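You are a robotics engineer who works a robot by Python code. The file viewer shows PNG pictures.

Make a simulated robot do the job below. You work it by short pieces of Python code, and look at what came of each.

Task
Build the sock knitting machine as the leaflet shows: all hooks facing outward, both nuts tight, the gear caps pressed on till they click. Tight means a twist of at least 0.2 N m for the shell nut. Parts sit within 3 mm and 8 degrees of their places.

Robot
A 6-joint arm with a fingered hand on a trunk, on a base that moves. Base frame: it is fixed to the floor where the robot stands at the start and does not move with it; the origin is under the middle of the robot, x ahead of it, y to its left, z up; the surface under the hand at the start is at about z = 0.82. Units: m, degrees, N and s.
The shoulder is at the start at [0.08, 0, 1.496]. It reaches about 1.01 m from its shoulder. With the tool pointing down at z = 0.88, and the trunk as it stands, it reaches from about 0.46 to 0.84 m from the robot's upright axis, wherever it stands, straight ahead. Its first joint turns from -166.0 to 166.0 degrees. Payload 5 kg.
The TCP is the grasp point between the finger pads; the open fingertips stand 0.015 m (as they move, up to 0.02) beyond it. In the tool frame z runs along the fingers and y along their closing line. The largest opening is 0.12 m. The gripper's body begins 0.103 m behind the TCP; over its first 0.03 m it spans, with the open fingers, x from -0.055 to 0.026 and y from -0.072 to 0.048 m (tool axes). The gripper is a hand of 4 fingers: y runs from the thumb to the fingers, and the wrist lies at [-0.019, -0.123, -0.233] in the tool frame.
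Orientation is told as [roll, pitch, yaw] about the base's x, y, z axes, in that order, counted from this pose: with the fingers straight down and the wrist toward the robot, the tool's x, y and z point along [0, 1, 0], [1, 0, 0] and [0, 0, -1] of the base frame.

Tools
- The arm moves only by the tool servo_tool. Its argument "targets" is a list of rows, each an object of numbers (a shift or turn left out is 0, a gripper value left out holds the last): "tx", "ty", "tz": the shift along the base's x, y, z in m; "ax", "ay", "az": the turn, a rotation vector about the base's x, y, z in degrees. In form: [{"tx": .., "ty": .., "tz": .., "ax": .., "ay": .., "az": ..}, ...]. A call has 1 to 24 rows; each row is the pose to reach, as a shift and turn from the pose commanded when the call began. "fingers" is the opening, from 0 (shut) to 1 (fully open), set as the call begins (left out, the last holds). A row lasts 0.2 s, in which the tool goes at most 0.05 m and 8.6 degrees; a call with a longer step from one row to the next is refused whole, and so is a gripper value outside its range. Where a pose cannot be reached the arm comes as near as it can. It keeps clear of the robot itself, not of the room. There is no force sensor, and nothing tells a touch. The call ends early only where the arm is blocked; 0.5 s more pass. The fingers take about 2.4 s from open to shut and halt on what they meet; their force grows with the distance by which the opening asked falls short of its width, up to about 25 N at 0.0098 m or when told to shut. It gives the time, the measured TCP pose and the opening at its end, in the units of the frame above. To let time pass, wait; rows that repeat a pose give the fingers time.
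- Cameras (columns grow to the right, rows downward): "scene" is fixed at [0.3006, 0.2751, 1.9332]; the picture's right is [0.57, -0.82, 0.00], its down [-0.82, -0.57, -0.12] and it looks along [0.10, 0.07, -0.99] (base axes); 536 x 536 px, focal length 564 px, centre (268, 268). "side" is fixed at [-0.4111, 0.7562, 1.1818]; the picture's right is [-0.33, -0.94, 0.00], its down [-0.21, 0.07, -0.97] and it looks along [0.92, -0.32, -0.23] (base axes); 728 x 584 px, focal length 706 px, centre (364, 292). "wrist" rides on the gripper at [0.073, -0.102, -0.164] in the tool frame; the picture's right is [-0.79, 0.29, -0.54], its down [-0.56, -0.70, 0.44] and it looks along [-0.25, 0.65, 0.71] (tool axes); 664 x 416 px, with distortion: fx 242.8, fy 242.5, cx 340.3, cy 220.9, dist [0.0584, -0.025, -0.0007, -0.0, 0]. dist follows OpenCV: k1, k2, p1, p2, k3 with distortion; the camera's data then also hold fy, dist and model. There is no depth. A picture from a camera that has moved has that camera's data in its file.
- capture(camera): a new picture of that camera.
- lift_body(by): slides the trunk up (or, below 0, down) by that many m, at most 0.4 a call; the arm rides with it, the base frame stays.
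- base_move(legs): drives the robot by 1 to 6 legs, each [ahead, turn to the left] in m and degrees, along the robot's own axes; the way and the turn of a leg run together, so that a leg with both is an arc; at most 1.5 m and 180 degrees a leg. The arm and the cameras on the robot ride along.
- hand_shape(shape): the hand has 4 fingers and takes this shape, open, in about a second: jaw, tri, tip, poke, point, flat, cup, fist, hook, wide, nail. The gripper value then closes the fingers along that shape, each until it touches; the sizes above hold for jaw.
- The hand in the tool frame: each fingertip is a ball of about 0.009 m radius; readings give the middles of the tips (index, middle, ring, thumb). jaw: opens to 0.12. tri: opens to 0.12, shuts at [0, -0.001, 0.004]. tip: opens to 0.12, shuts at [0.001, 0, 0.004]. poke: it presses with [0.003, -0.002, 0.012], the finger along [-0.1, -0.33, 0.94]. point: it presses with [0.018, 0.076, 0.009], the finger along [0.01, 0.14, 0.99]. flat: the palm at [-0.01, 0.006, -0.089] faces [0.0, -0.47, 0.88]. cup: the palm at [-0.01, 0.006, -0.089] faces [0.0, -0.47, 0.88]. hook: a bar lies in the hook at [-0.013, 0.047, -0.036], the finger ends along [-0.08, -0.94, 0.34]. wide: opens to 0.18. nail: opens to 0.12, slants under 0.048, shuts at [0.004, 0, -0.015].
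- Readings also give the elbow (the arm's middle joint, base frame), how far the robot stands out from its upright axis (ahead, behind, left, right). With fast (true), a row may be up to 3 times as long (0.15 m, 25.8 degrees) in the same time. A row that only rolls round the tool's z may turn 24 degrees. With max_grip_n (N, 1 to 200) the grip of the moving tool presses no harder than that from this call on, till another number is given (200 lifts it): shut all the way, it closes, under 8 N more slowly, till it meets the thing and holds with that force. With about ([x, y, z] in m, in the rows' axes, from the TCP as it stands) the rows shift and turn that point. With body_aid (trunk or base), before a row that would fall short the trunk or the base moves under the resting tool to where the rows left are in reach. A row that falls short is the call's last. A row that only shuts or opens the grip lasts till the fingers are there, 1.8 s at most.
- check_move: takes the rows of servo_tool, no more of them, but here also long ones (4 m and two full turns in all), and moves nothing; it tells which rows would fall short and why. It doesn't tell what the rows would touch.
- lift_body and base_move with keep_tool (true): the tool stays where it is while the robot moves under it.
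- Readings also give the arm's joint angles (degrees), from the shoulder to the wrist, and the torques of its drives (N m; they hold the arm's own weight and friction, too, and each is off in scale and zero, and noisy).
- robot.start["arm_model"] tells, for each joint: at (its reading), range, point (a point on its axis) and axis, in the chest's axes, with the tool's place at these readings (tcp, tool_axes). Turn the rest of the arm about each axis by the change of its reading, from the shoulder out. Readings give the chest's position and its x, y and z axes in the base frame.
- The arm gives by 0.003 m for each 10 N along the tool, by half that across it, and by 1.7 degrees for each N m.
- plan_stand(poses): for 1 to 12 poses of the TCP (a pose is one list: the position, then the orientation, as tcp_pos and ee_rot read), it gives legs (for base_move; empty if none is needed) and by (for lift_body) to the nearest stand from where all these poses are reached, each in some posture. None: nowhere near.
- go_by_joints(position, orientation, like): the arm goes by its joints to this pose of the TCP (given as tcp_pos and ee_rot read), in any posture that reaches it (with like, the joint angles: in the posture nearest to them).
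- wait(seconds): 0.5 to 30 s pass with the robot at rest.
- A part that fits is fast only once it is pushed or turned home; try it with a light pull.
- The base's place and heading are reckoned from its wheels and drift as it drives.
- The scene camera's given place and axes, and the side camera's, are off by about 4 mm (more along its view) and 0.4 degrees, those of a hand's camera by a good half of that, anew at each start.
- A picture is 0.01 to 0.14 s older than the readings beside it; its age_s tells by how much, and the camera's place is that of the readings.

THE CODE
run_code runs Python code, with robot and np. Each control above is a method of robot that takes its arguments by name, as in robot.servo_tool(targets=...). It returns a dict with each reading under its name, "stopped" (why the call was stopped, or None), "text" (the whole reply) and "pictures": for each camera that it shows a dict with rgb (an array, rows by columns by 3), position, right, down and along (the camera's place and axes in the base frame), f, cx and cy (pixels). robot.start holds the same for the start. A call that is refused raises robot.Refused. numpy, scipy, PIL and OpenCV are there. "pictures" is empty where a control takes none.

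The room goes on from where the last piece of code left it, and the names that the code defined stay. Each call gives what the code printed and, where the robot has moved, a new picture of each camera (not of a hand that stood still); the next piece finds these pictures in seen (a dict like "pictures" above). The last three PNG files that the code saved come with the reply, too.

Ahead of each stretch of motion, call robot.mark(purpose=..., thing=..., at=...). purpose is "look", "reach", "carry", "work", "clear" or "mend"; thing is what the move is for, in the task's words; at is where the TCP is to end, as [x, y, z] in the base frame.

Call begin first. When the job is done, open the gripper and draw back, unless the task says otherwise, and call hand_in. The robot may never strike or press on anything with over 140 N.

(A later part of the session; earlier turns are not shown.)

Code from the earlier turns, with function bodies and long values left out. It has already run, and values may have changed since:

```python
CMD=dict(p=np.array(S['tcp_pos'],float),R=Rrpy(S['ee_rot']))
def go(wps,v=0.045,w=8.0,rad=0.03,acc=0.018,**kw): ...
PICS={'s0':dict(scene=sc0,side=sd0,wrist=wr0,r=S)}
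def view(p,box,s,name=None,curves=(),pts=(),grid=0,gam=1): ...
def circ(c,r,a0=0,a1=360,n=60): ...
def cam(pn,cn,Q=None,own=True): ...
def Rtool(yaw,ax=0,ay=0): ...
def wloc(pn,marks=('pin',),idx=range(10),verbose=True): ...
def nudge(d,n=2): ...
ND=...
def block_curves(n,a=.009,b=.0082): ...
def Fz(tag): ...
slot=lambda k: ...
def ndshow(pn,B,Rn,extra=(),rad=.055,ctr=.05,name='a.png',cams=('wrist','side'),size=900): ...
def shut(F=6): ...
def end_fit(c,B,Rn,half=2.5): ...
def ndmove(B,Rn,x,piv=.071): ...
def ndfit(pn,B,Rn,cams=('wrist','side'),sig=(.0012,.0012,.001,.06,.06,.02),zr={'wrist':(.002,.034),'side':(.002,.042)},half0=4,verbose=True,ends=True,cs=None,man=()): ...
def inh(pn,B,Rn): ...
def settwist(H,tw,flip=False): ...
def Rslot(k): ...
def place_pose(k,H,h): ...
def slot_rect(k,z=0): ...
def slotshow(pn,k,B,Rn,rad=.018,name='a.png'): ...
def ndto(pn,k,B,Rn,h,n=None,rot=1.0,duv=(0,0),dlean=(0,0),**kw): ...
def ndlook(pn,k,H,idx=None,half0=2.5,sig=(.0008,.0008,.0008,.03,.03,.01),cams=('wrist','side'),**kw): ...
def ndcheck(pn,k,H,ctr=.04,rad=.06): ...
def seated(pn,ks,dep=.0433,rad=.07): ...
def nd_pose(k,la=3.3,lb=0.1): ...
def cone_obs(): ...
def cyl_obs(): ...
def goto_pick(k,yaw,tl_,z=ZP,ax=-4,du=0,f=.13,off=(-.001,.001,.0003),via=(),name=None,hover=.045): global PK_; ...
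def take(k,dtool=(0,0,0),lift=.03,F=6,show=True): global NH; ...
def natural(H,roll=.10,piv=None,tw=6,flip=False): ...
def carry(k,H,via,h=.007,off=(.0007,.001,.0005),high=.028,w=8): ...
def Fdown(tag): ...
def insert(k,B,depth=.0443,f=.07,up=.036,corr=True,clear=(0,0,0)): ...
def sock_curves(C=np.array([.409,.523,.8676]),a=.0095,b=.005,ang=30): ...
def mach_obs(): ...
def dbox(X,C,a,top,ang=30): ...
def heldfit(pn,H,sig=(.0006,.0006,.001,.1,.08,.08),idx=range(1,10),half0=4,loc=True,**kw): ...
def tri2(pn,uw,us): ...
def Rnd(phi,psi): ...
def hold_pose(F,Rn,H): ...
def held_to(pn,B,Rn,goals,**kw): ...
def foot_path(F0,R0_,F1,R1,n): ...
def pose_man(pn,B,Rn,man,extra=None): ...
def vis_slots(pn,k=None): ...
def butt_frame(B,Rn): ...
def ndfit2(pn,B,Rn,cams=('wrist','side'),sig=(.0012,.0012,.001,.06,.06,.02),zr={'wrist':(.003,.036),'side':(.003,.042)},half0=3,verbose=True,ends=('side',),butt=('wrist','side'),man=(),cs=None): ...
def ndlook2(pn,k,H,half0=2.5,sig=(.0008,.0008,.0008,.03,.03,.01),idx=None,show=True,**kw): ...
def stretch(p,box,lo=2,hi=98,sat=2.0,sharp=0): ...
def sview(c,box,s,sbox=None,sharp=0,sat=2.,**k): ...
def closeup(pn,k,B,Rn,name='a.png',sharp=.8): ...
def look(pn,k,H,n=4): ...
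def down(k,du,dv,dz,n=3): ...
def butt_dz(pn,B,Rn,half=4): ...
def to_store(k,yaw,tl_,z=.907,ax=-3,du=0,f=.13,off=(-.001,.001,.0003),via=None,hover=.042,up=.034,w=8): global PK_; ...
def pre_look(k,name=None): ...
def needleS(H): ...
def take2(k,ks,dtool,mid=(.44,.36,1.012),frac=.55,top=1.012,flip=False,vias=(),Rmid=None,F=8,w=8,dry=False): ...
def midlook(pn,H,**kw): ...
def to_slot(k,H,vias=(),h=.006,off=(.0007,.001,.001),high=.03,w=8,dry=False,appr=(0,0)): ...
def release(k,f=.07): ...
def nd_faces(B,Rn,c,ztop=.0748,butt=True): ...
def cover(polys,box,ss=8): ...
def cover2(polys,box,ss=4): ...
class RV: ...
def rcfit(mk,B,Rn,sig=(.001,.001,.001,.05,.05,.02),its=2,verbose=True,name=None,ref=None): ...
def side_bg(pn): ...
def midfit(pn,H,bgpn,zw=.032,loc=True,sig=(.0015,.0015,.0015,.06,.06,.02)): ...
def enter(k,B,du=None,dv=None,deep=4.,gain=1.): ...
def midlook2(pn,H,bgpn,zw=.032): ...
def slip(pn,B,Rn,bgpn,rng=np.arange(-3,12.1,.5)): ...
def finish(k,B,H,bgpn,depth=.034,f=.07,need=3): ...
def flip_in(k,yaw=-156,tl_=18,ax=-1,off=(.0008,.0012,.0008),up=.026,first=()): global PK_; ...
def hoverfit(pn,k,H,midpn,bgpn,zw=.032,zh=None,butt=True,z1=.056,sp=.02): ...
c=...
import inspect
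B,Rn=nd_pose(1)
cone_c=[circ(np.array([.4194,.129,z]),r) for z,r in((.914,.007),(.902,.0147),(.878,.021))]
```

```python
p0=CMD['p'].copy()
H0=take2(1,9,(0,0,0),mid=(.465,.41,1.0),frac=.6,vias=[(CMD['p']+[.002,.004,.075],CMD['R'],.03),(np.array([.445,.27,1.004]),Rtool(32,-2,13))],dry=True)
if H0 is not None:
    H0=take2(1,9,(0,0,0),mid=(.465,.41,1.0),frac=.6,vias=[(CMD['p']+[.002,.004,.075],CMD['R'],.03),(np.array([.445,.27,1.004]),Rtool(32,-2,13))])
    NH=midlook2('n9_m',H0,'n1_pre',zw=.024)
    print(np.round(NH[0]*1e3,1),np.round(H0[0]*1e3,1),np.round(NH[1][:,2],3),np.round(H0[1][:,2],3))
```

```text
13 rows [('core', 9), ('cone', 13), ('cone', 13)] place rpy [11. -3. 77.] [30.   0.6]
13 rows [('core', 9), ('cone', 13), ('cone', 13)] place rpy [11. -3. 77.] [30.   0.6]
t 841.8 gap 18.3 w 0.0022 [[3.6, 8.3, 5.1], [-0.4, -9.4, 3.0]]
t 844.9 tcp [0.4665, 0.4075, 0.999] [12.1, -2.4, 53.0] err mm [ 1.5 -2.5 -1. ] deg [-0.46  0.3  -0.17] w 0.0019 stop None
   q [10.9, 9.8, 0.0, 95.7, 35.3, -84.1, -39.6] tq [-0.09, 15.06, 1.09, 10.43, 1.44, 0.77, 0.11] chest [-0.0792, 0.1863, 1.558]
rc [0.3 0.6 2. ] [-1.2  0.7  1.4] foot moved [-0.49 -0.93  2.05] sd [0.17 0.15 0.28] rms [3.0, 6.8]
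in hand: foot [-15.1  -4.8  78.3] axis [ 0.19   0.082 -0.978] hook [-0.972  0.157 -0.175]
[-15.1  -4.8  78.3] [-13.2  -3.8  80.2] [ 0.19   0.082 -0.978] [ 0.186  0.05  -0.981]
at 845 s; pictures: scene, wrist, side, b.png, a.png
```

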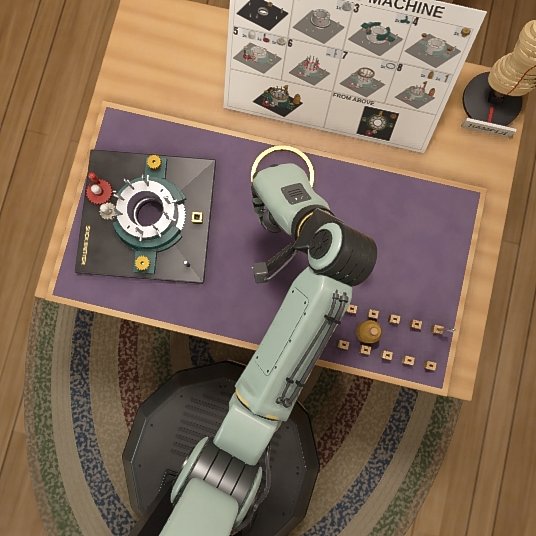

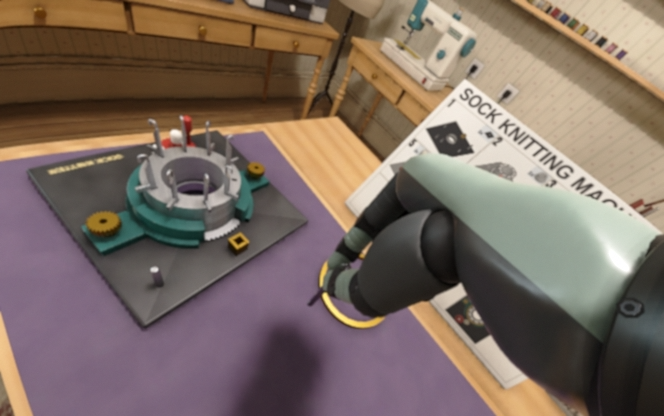

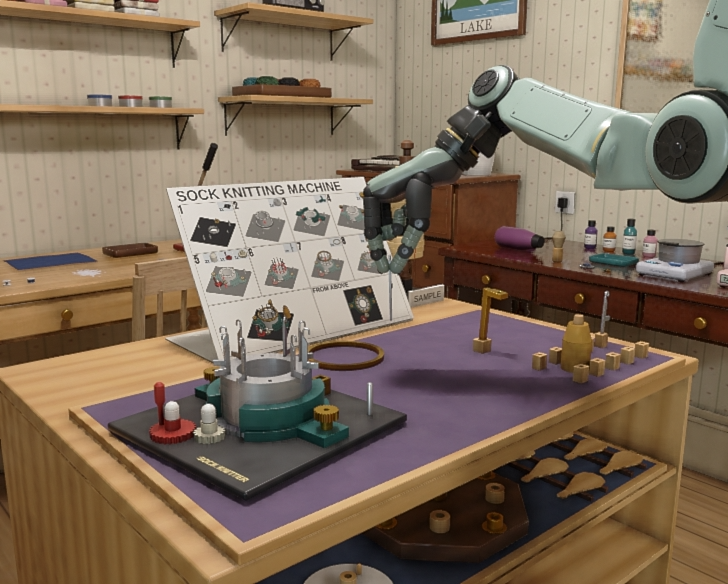

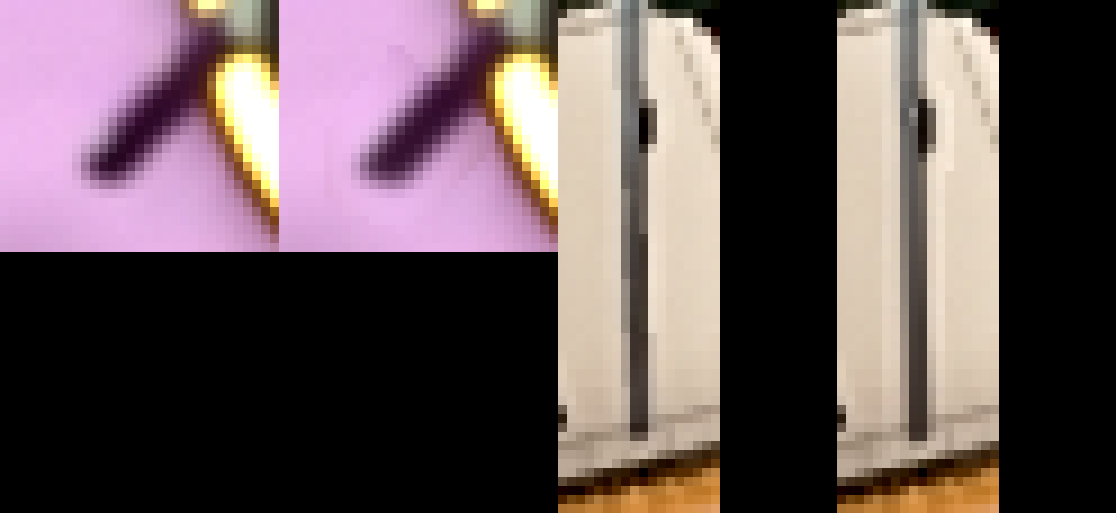

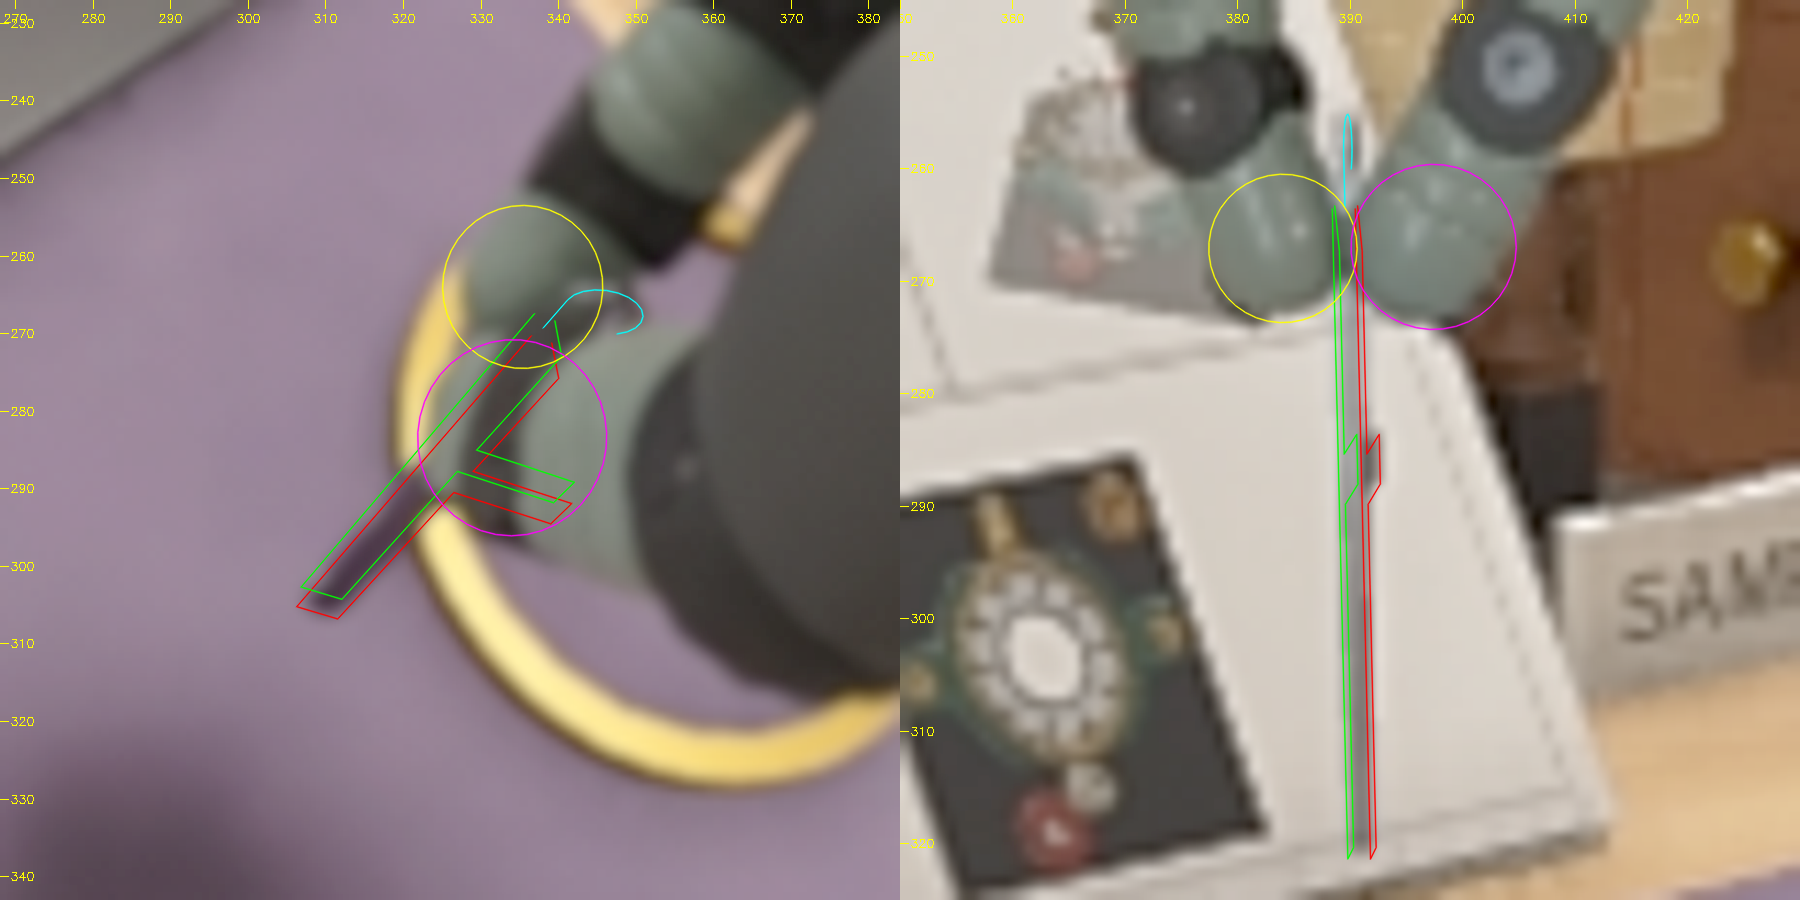

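```python
NH=settwist(NH,9)
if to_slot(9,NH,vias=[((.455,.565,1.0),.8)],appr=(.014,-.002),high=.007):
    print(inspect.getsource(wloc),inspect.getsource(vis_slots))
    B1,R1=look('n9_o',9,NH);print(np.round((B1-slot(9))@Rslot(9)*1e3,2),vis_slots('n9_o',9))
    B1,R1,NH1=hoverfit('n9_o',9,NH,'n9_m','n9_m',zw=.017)
```

```text
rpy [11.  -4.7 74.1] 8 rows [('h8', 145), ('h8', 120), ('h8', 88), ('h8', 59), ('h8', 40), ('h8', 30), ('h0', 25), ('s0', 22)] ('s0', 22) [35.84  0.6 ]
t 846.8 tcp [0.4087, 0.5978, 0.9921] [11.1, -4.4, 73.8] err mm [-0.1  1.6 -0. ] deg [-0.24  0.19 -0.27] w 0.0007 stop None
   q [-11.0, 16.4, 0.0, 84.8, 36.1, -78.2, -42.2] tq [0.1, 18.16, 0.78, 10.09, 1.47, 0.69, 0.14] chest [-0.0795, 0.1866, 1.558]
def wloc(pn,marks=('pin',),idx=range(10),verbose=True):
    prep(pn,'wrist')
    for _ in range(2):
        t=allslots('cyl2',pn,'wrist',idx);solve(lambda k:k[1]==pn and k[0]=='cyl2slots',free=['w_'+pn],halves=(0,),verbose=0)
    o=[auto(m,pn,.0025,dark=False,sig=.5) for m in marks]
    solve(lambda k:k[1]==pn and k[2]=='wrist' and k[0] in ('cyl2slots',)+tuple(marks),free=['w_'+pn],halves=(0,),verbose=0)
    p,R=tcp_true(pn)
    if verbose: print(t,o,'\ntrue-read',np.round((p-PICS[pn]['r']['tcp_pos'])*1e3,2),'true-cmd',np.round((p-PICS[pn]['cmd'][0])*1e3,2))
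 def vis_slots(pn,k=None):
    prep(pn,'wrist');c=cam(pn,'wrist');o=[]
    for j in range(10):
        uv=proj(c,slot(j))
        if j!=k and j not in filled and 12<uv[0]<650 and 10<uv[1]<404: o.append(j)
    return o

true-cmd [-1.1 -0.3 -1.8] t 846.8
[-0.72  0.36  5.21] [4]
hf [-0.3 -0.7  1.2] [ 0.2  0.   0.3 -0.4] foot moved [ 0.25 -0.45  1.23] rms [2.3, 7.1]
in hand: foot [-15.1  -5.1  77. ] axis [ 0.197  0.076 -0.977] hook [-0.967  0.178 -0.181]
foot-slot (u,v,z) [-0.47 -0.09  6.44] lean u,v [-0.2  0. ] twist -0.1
at 847 s; pictures: scene, wrist, side, a.png
```

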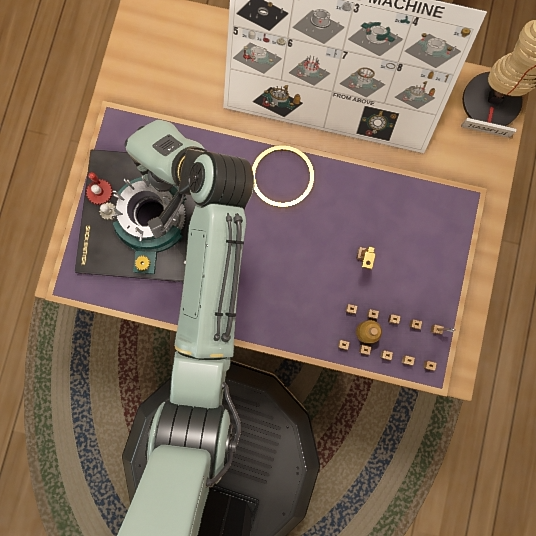

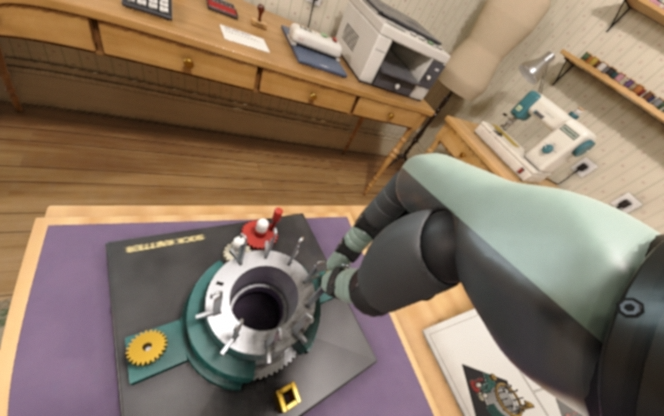

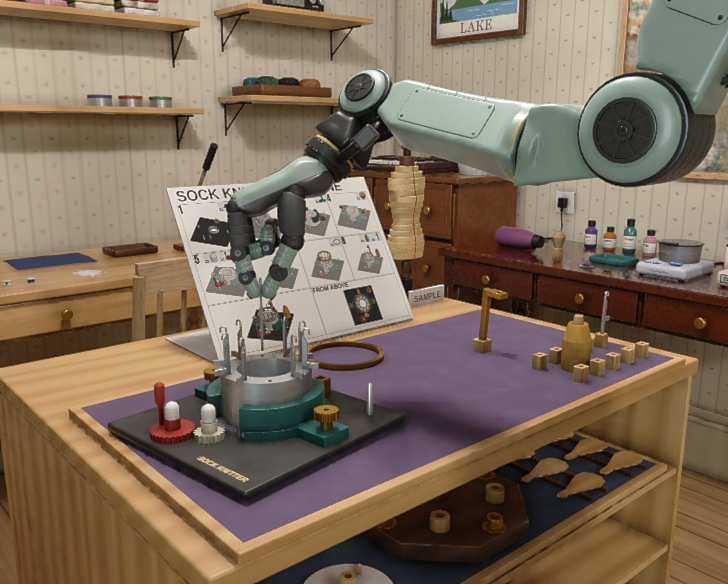

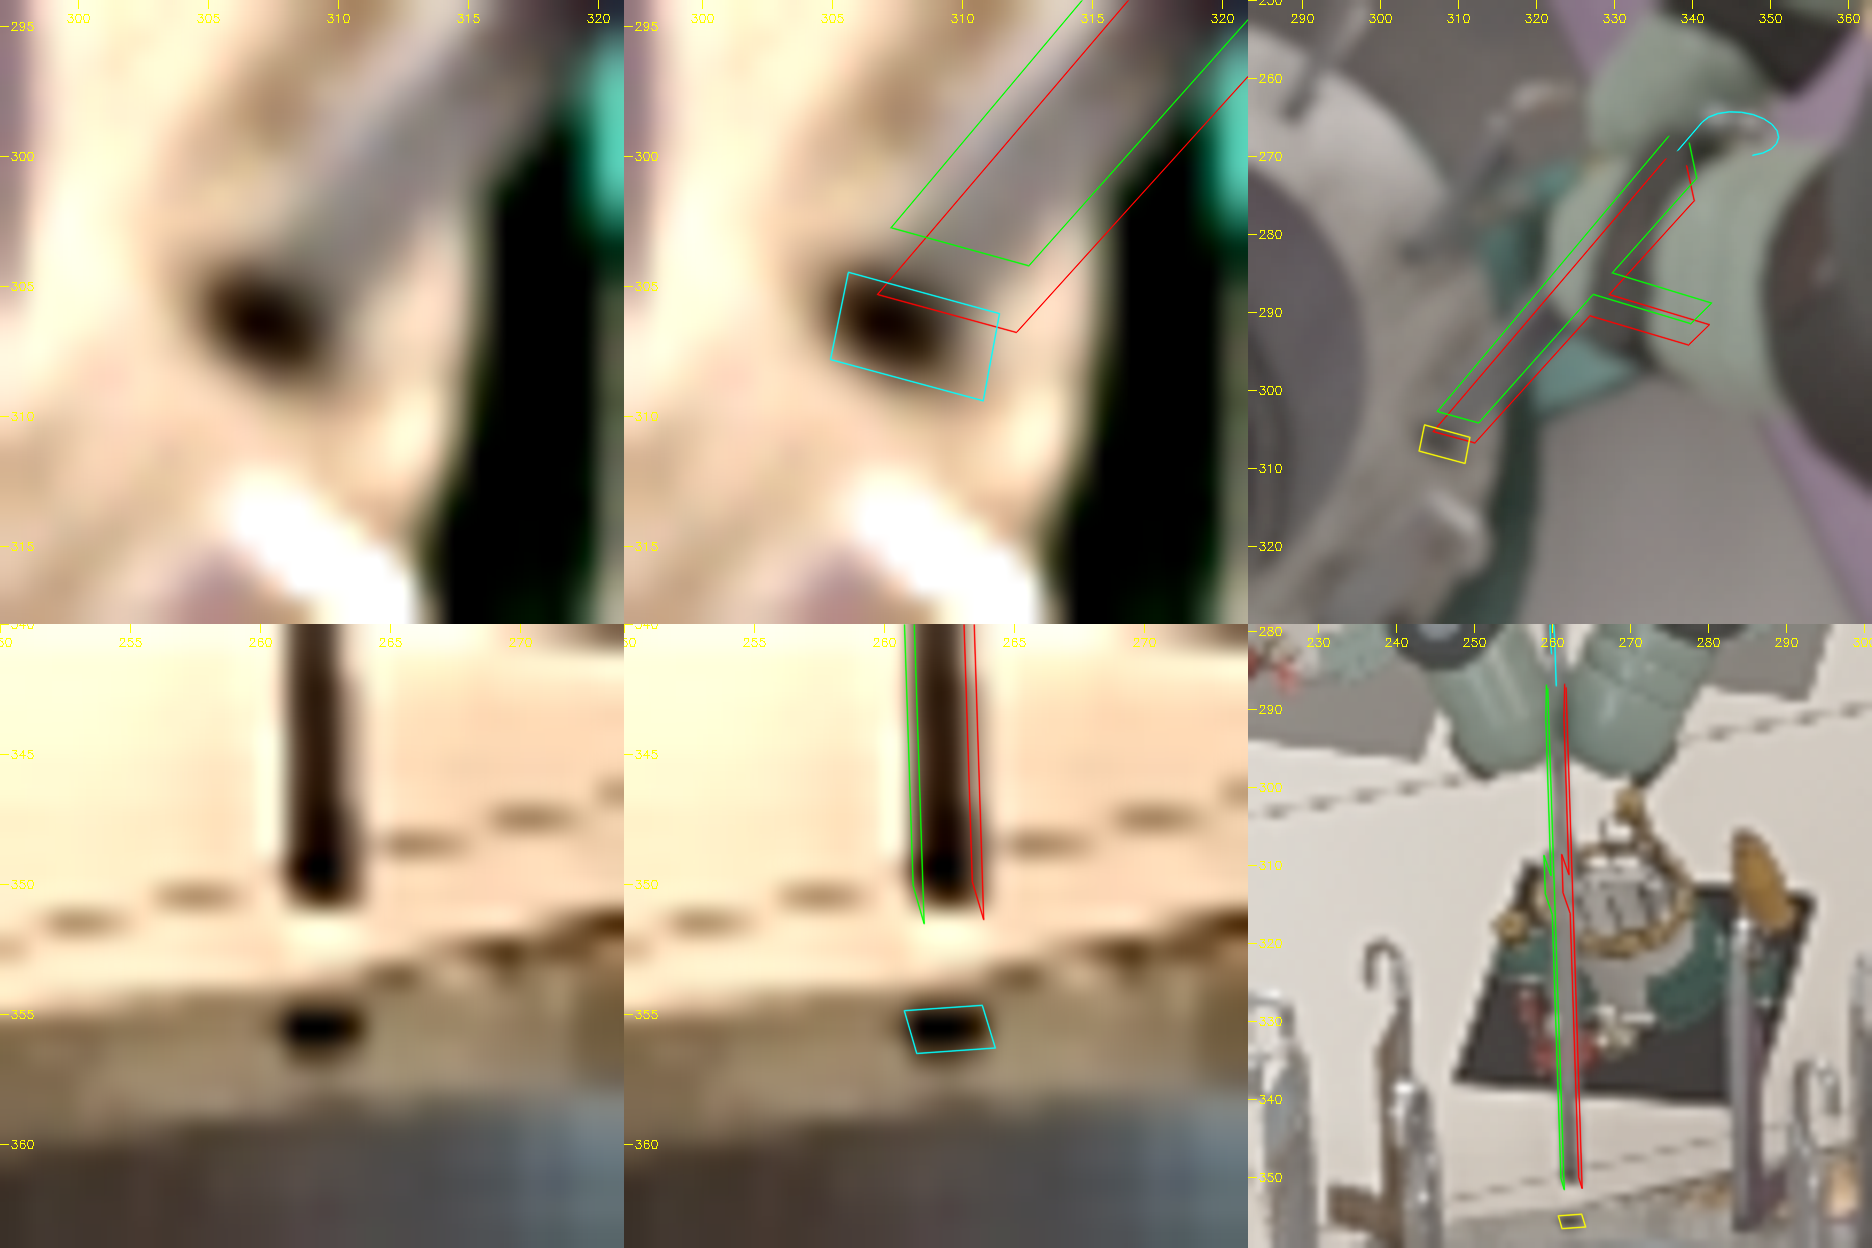

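```python
NH=NH1
down(9,.1,0,5.0,2)
B2,R2=look('n9_o2',9,NH);print(np.round((B2-slot(9))@Rslot(9)*1e3,2))
B2,R2,NH1=hoverfit('n9_o2',9,NH,'n9_m','n9_m',zw=.017)
```

```text
true-cmd [-0.5 -1.3 -1.1] t 847.5
[ 0.19 -1.12  2.16]
hf [-0.2  0.1 -1.1] [ 0.3  0.   0.2 -0.3] foot moved [ 0.11  0.52 -1.12] rms [2.2, 11.7]
in hand: foot [-15.4  -4.7  78.1] axis [ 0.2    0.07  -0.977] hook [-0.966  0.182 -0.184]
foot-slot (u,v,z) [ 0.3  -0.6   1.04] lean u,v [-0.4 -0.3] twist 0.1
at 848 s; pictures: scene, wrist, side, a.png
```

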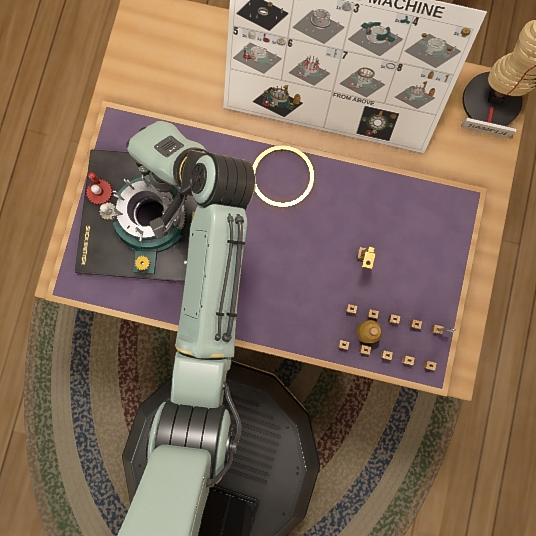

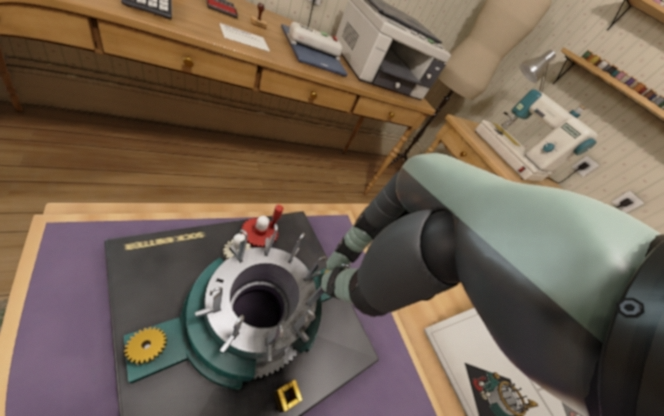

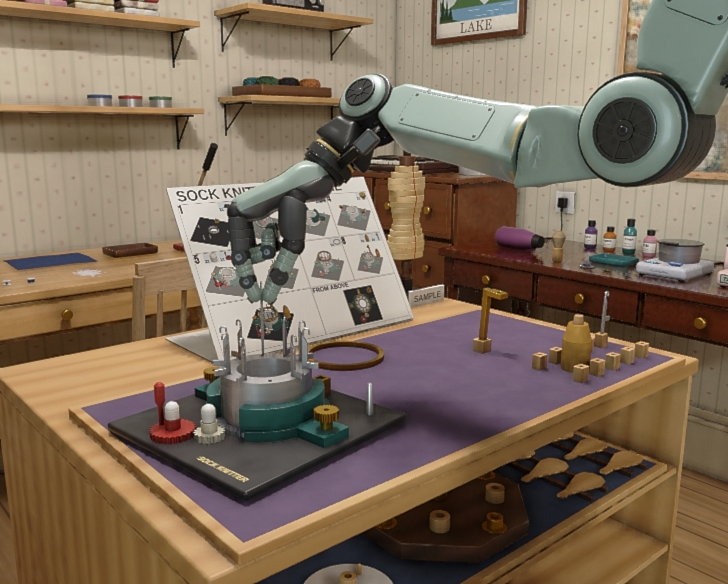

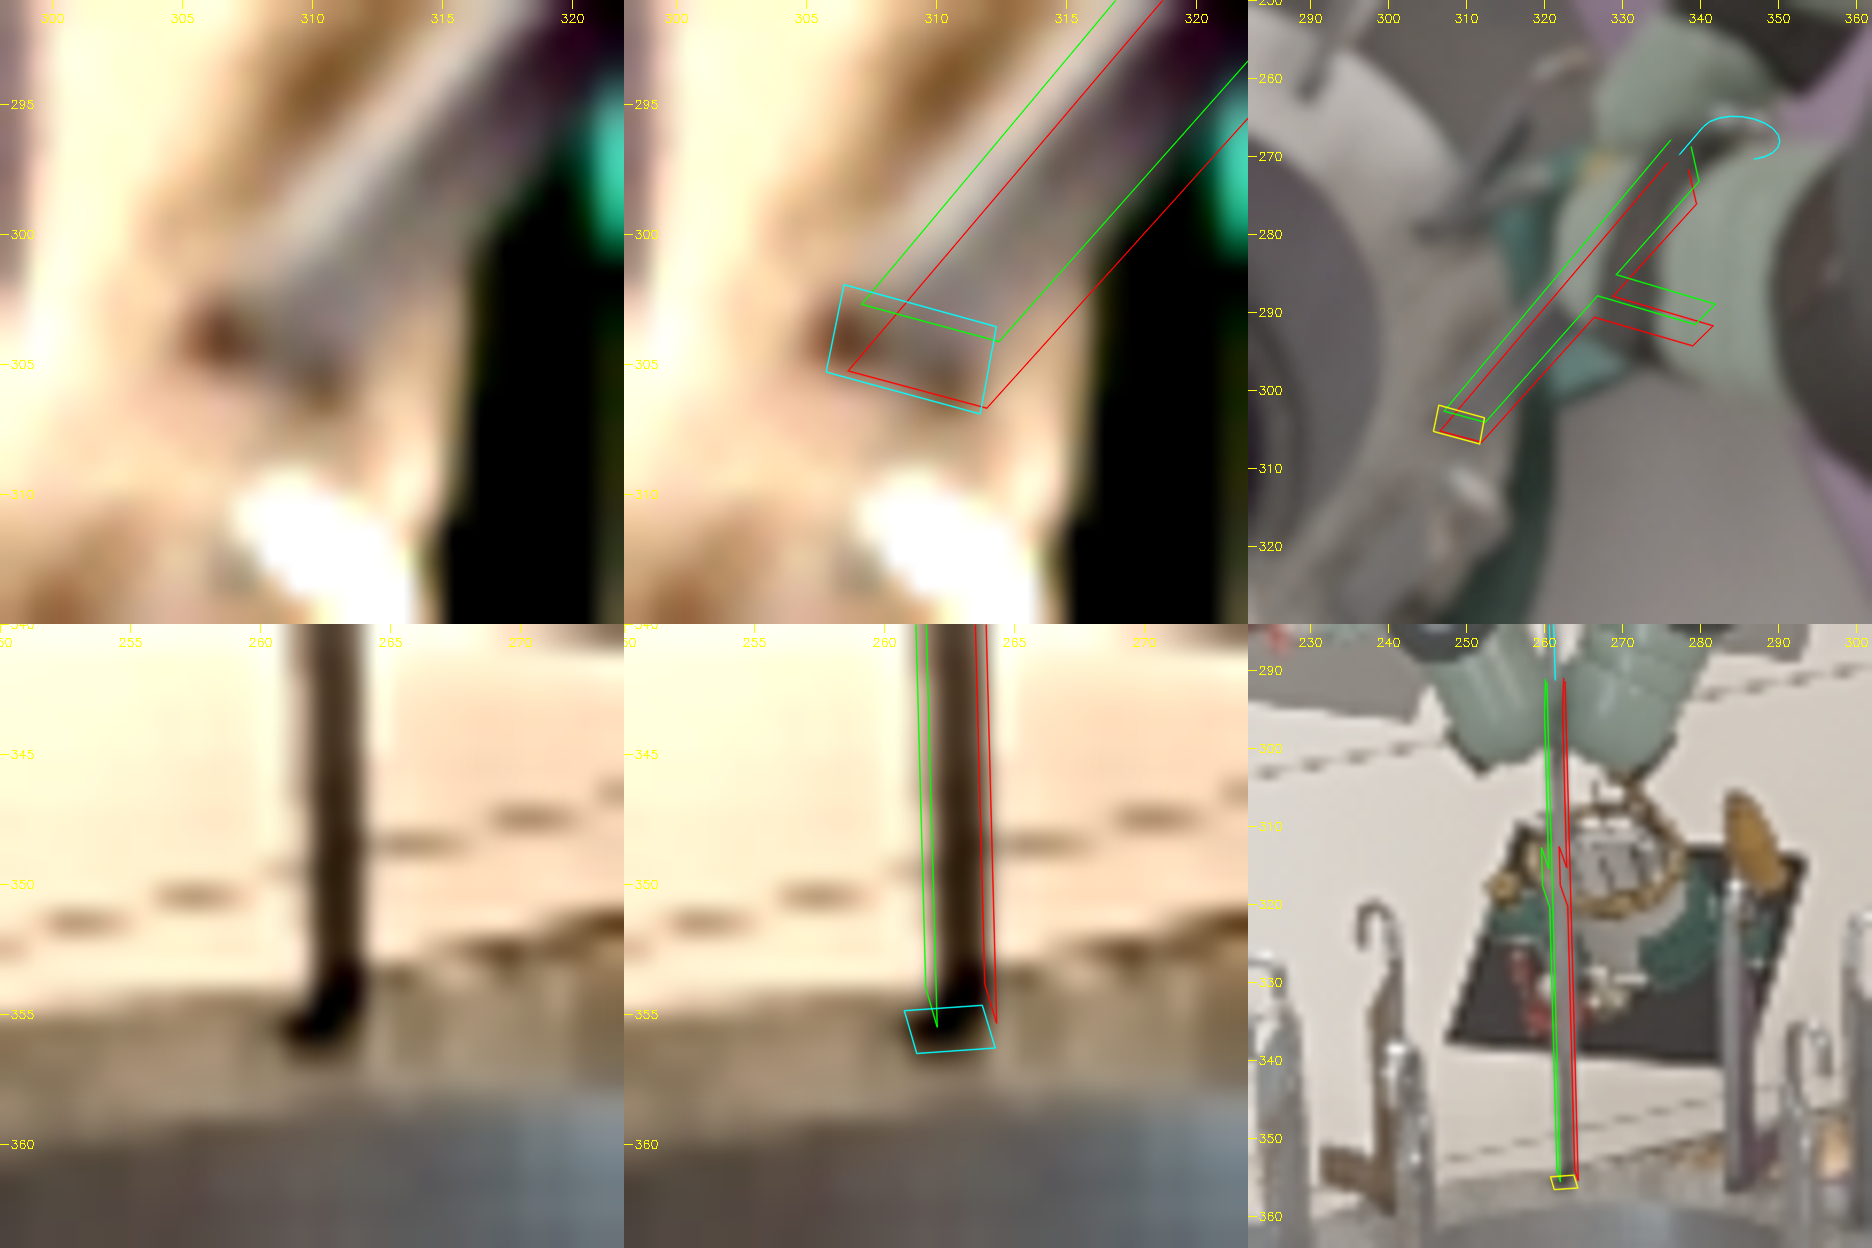

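```python
NH=NH1
down(9,-.25,.65,0,1)
B2,R2=look('n9_o3',9,NH);print(np.round((B2-slot(9))@Rslot(9)*1e3,2))
B2,R2,NH1=hoverfit('n9_o3',9,NH,'n9_m','n9_m',zw=.017)
```

```text
true-cmd [-0.4 -1.9 -0.9] t 847.8
[ 0.27 -0.54  1.22]
hf [-0.1  0.  -0.2] [ 0.   0.1  0.2 -0. ] foot moved [-0.25  0.06 -0.25] rms [2.2, 11.5]
in hand: foot [-15.2  -4.7  78.4] axis [ 0.198  0.069 -0.978] hook [-0.966  0.186 -0.182]
foot-slot (u,v,z) [ 0.02 -0.48  0.97] lean u,v [-0.4 -0.3] twist 0.3
at 848 s; pictures: scene, wrist, side, a.png
```

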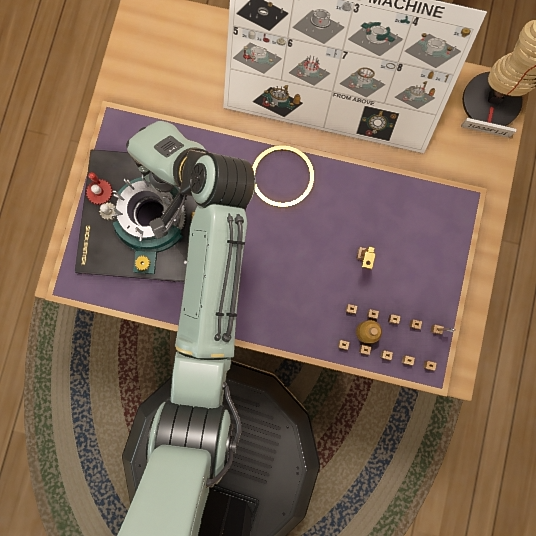

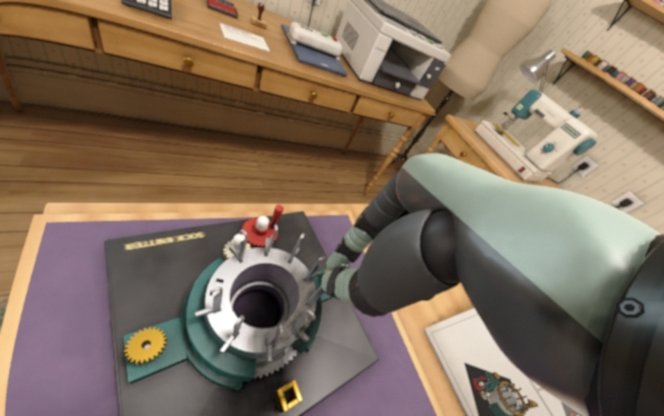

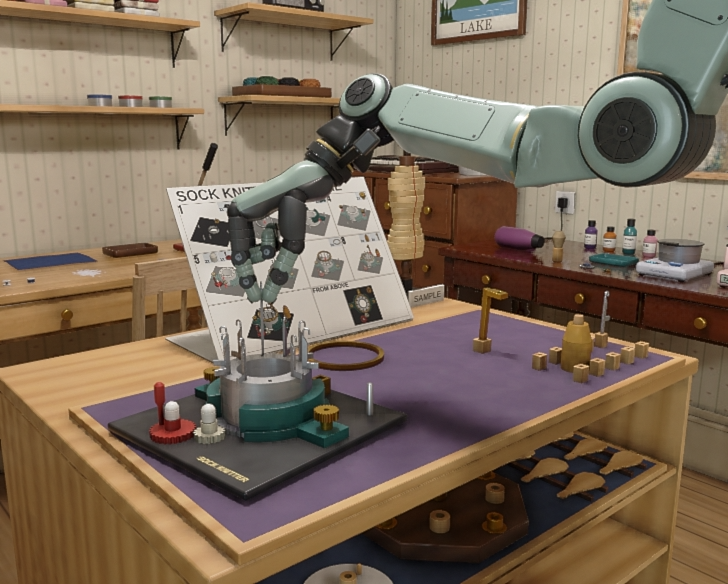

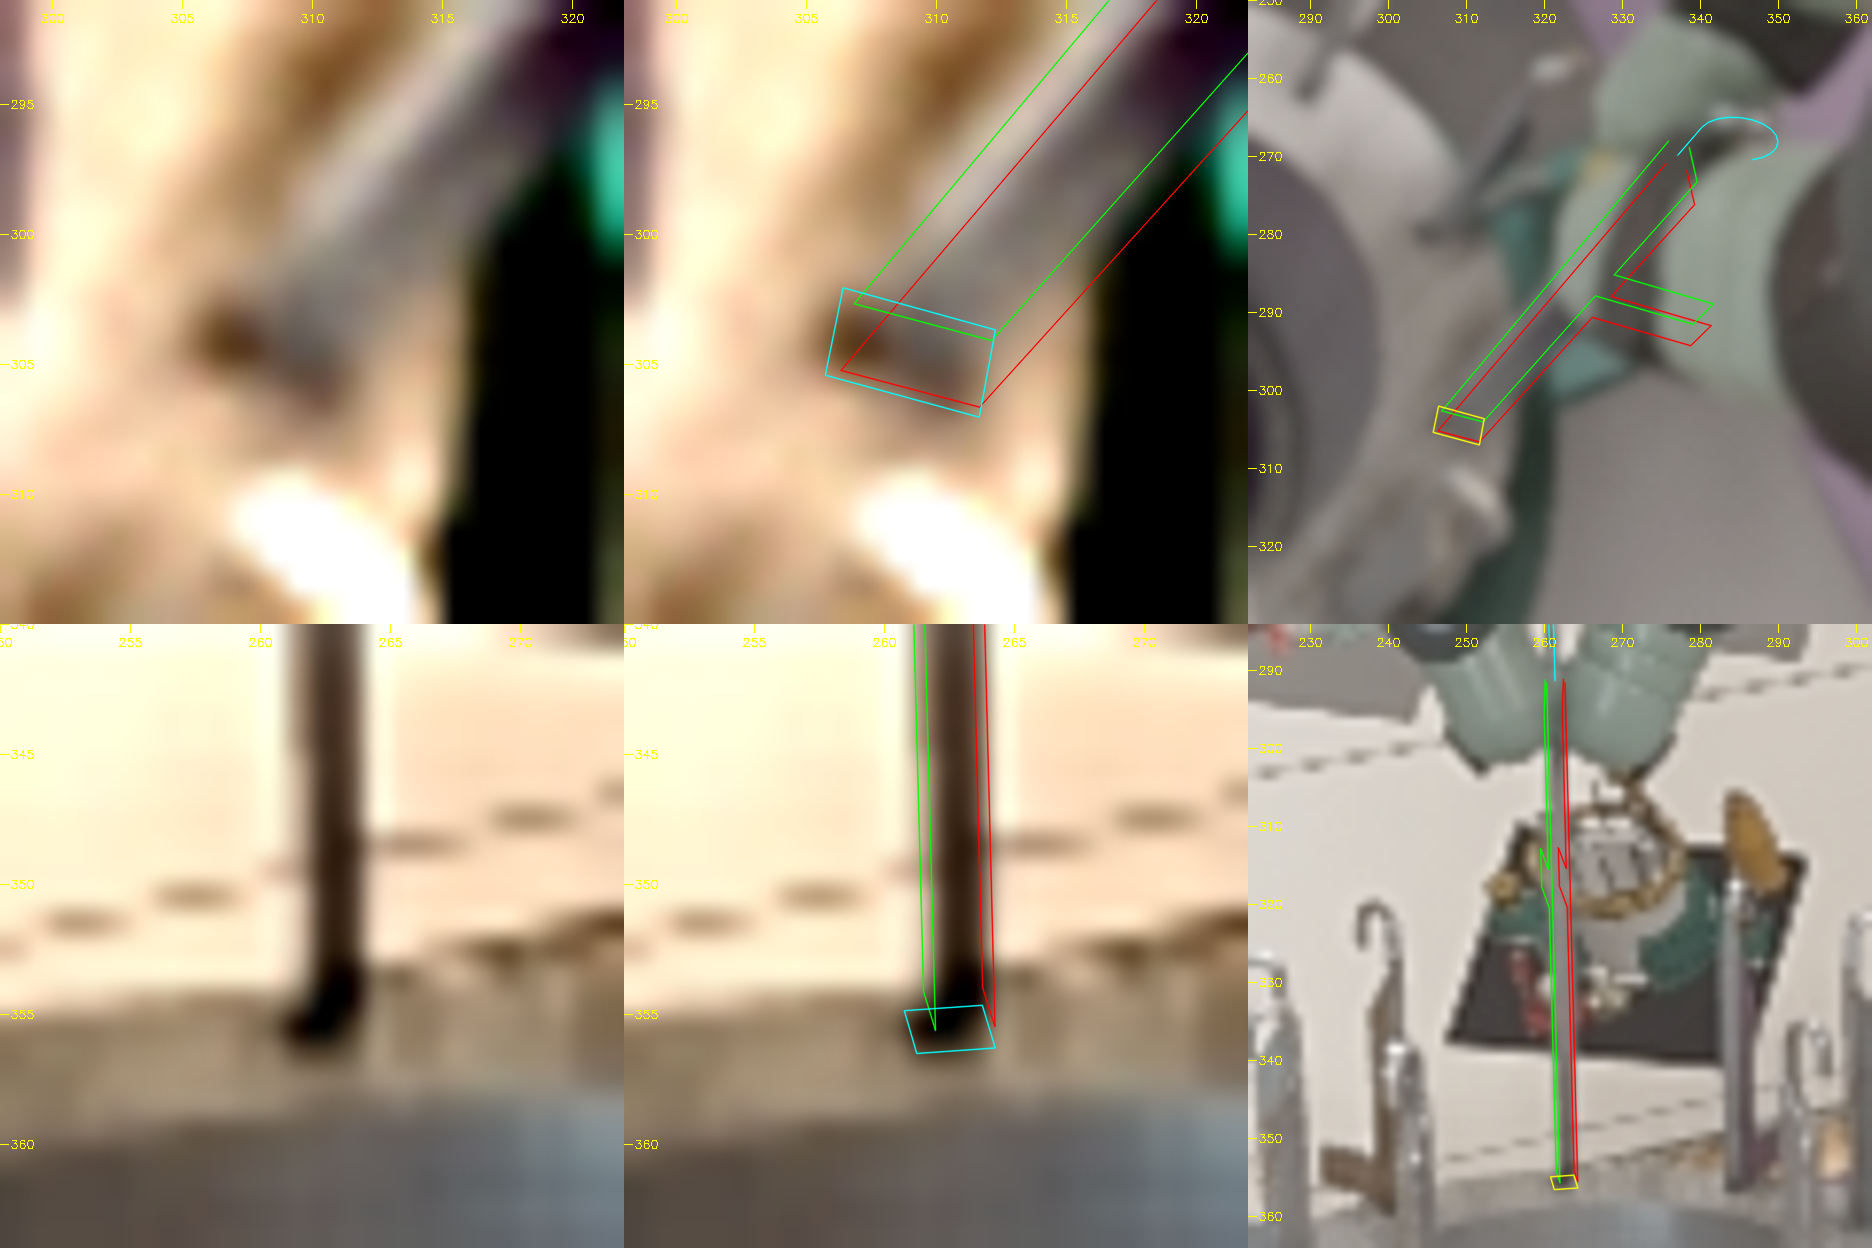

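```python
B2,R2=look('n9_o4',9,NH1);print(np.round((B2-slot(9))@Rslot(9)*1e3,2))
B2,R2,NH2=hoverfit('n9_o4',9,NH1,'n9_m','n9_m',zw=.017)
for pn in('n9_o','n9_o2','n9_o3','n9_o4'):
    f=cam(pn,'side')['f32'].mean(2)[342:346,257:269].mean(0);d=np.clip(np.median(f)-f,0,None);print(pn,(d*np.arange(257,269)).sum()/d.sum(),PICS[pn]['r']['tcp_pos'],PICS[pn]['r']['time_s'])
```

```text
true-cmd [-0.4 -1.9 -0.9] t 847.8
[ 0.02 -0.48  0.97]
hf [-0. -0. -0.] [ 0.  -0.   0.2 -0.1] foot moved [ 0.14  0.01 -0.02] rms [2.2, 11.7]
in hand: foot [-15.3  -4.6  78.4] axis [ 0.2    0.068 -0.977] hook [-0.965  0.189 -0.184]
foot-slot (u,v,z) [ 0.16 -0.47  0.95] lean u,v [-0.5 -0.3] twist 0.5
n9_o 261.9622013642353 [0.4087, 0.5978, 0.9921] 846.8
n9_o2 262.4493716238583 [0.409, 0.5959, 0.9858] 847.5
n9_o3 262.33969469782687 [0.4088, 0.5959, 0.9859] 847.8
n9_o4 262.3475336386223 [0.4088, 0.5959, 0.9859] 847.8
at 848 s; pictures: a.png
```

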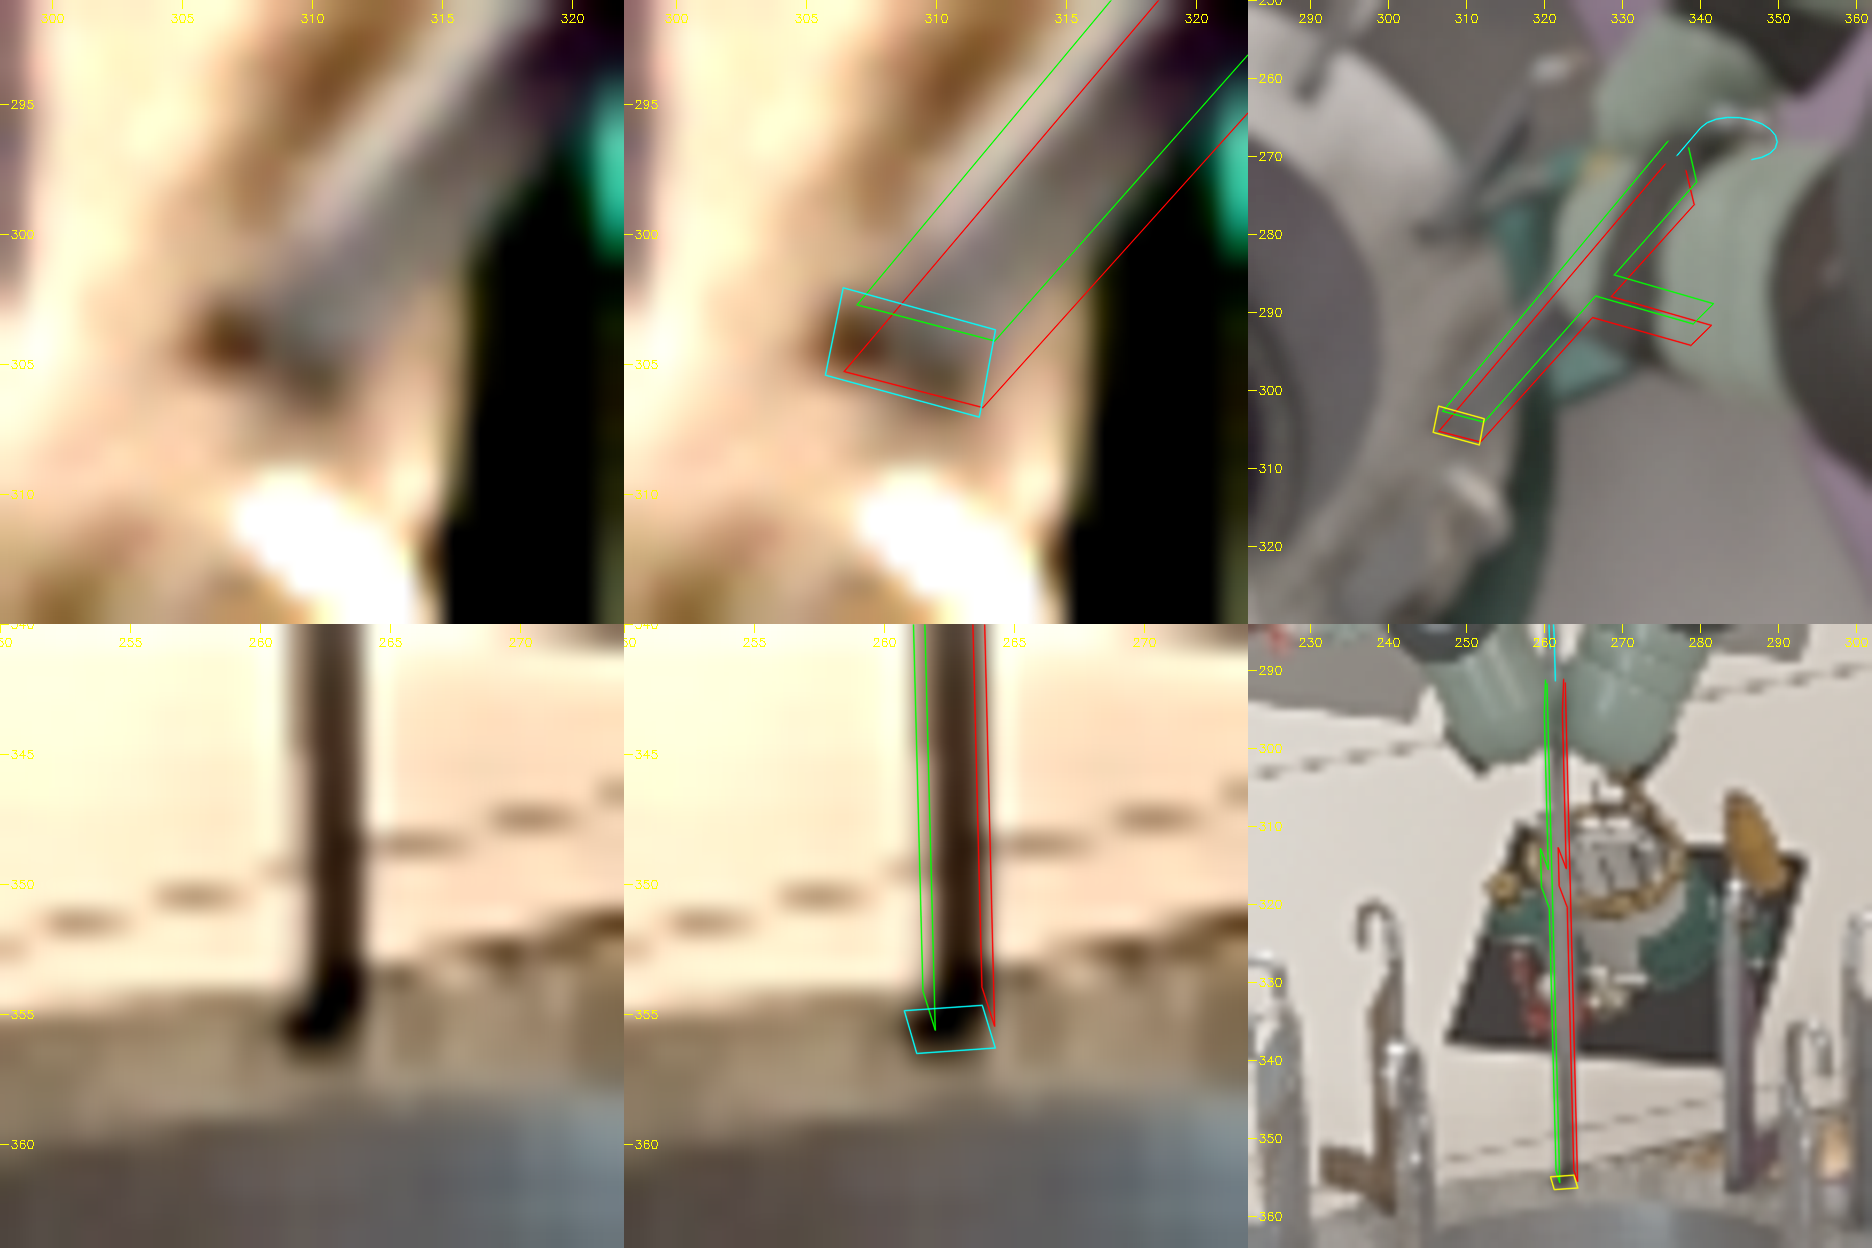

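```python
down(9,0,.05,.4,3)
B2,R2=look('n9_o5',9,NH1);print(np.round((B2-slot(9))@Rslot(9)*1e3,2))
B2,R2,NH2=hoverfit('n9_o5',9,NH1,'n9_m','n9_m',zw=.017)
for pn in('n9_o5',):
    f=cam(pn,'side')['f32'].mean(2)[342:346,257:269].mean(0);d=np.clip(np.median(f)-f,0,None);print(pn,(d*np.arange(257,269)).sum()/d.sum(),PICS[pn]['r']['tcp_pos'],PICS[pn]['r']['time_s'])
```

```text
true-cmd [-0.4 -2.  -0.6] t 848.5
[ 0.04 -0.55  0.84]
hf [-0.1  0.  -0. ] [-0.  -0.   0.2 -0.1] foot moved [ 0.14  0.02 -0.04] rms [2.2, 11.7]
in hand: foot [-15.3  -4.6  78.4] axis [ 0.2    0.069 -0.977] hook [-0.964  0.189 -0.184]
foot-slot (u,v,z) [ 0.18 -0.53  0.81] lean u,v [-0.5 -0.3] twist 0.5
n9_o5 262.46438877018954 [0.4089, 0.5959, 0.9859] 848.5
at 849 s; pictures: scene, wrist, side, a.png
```

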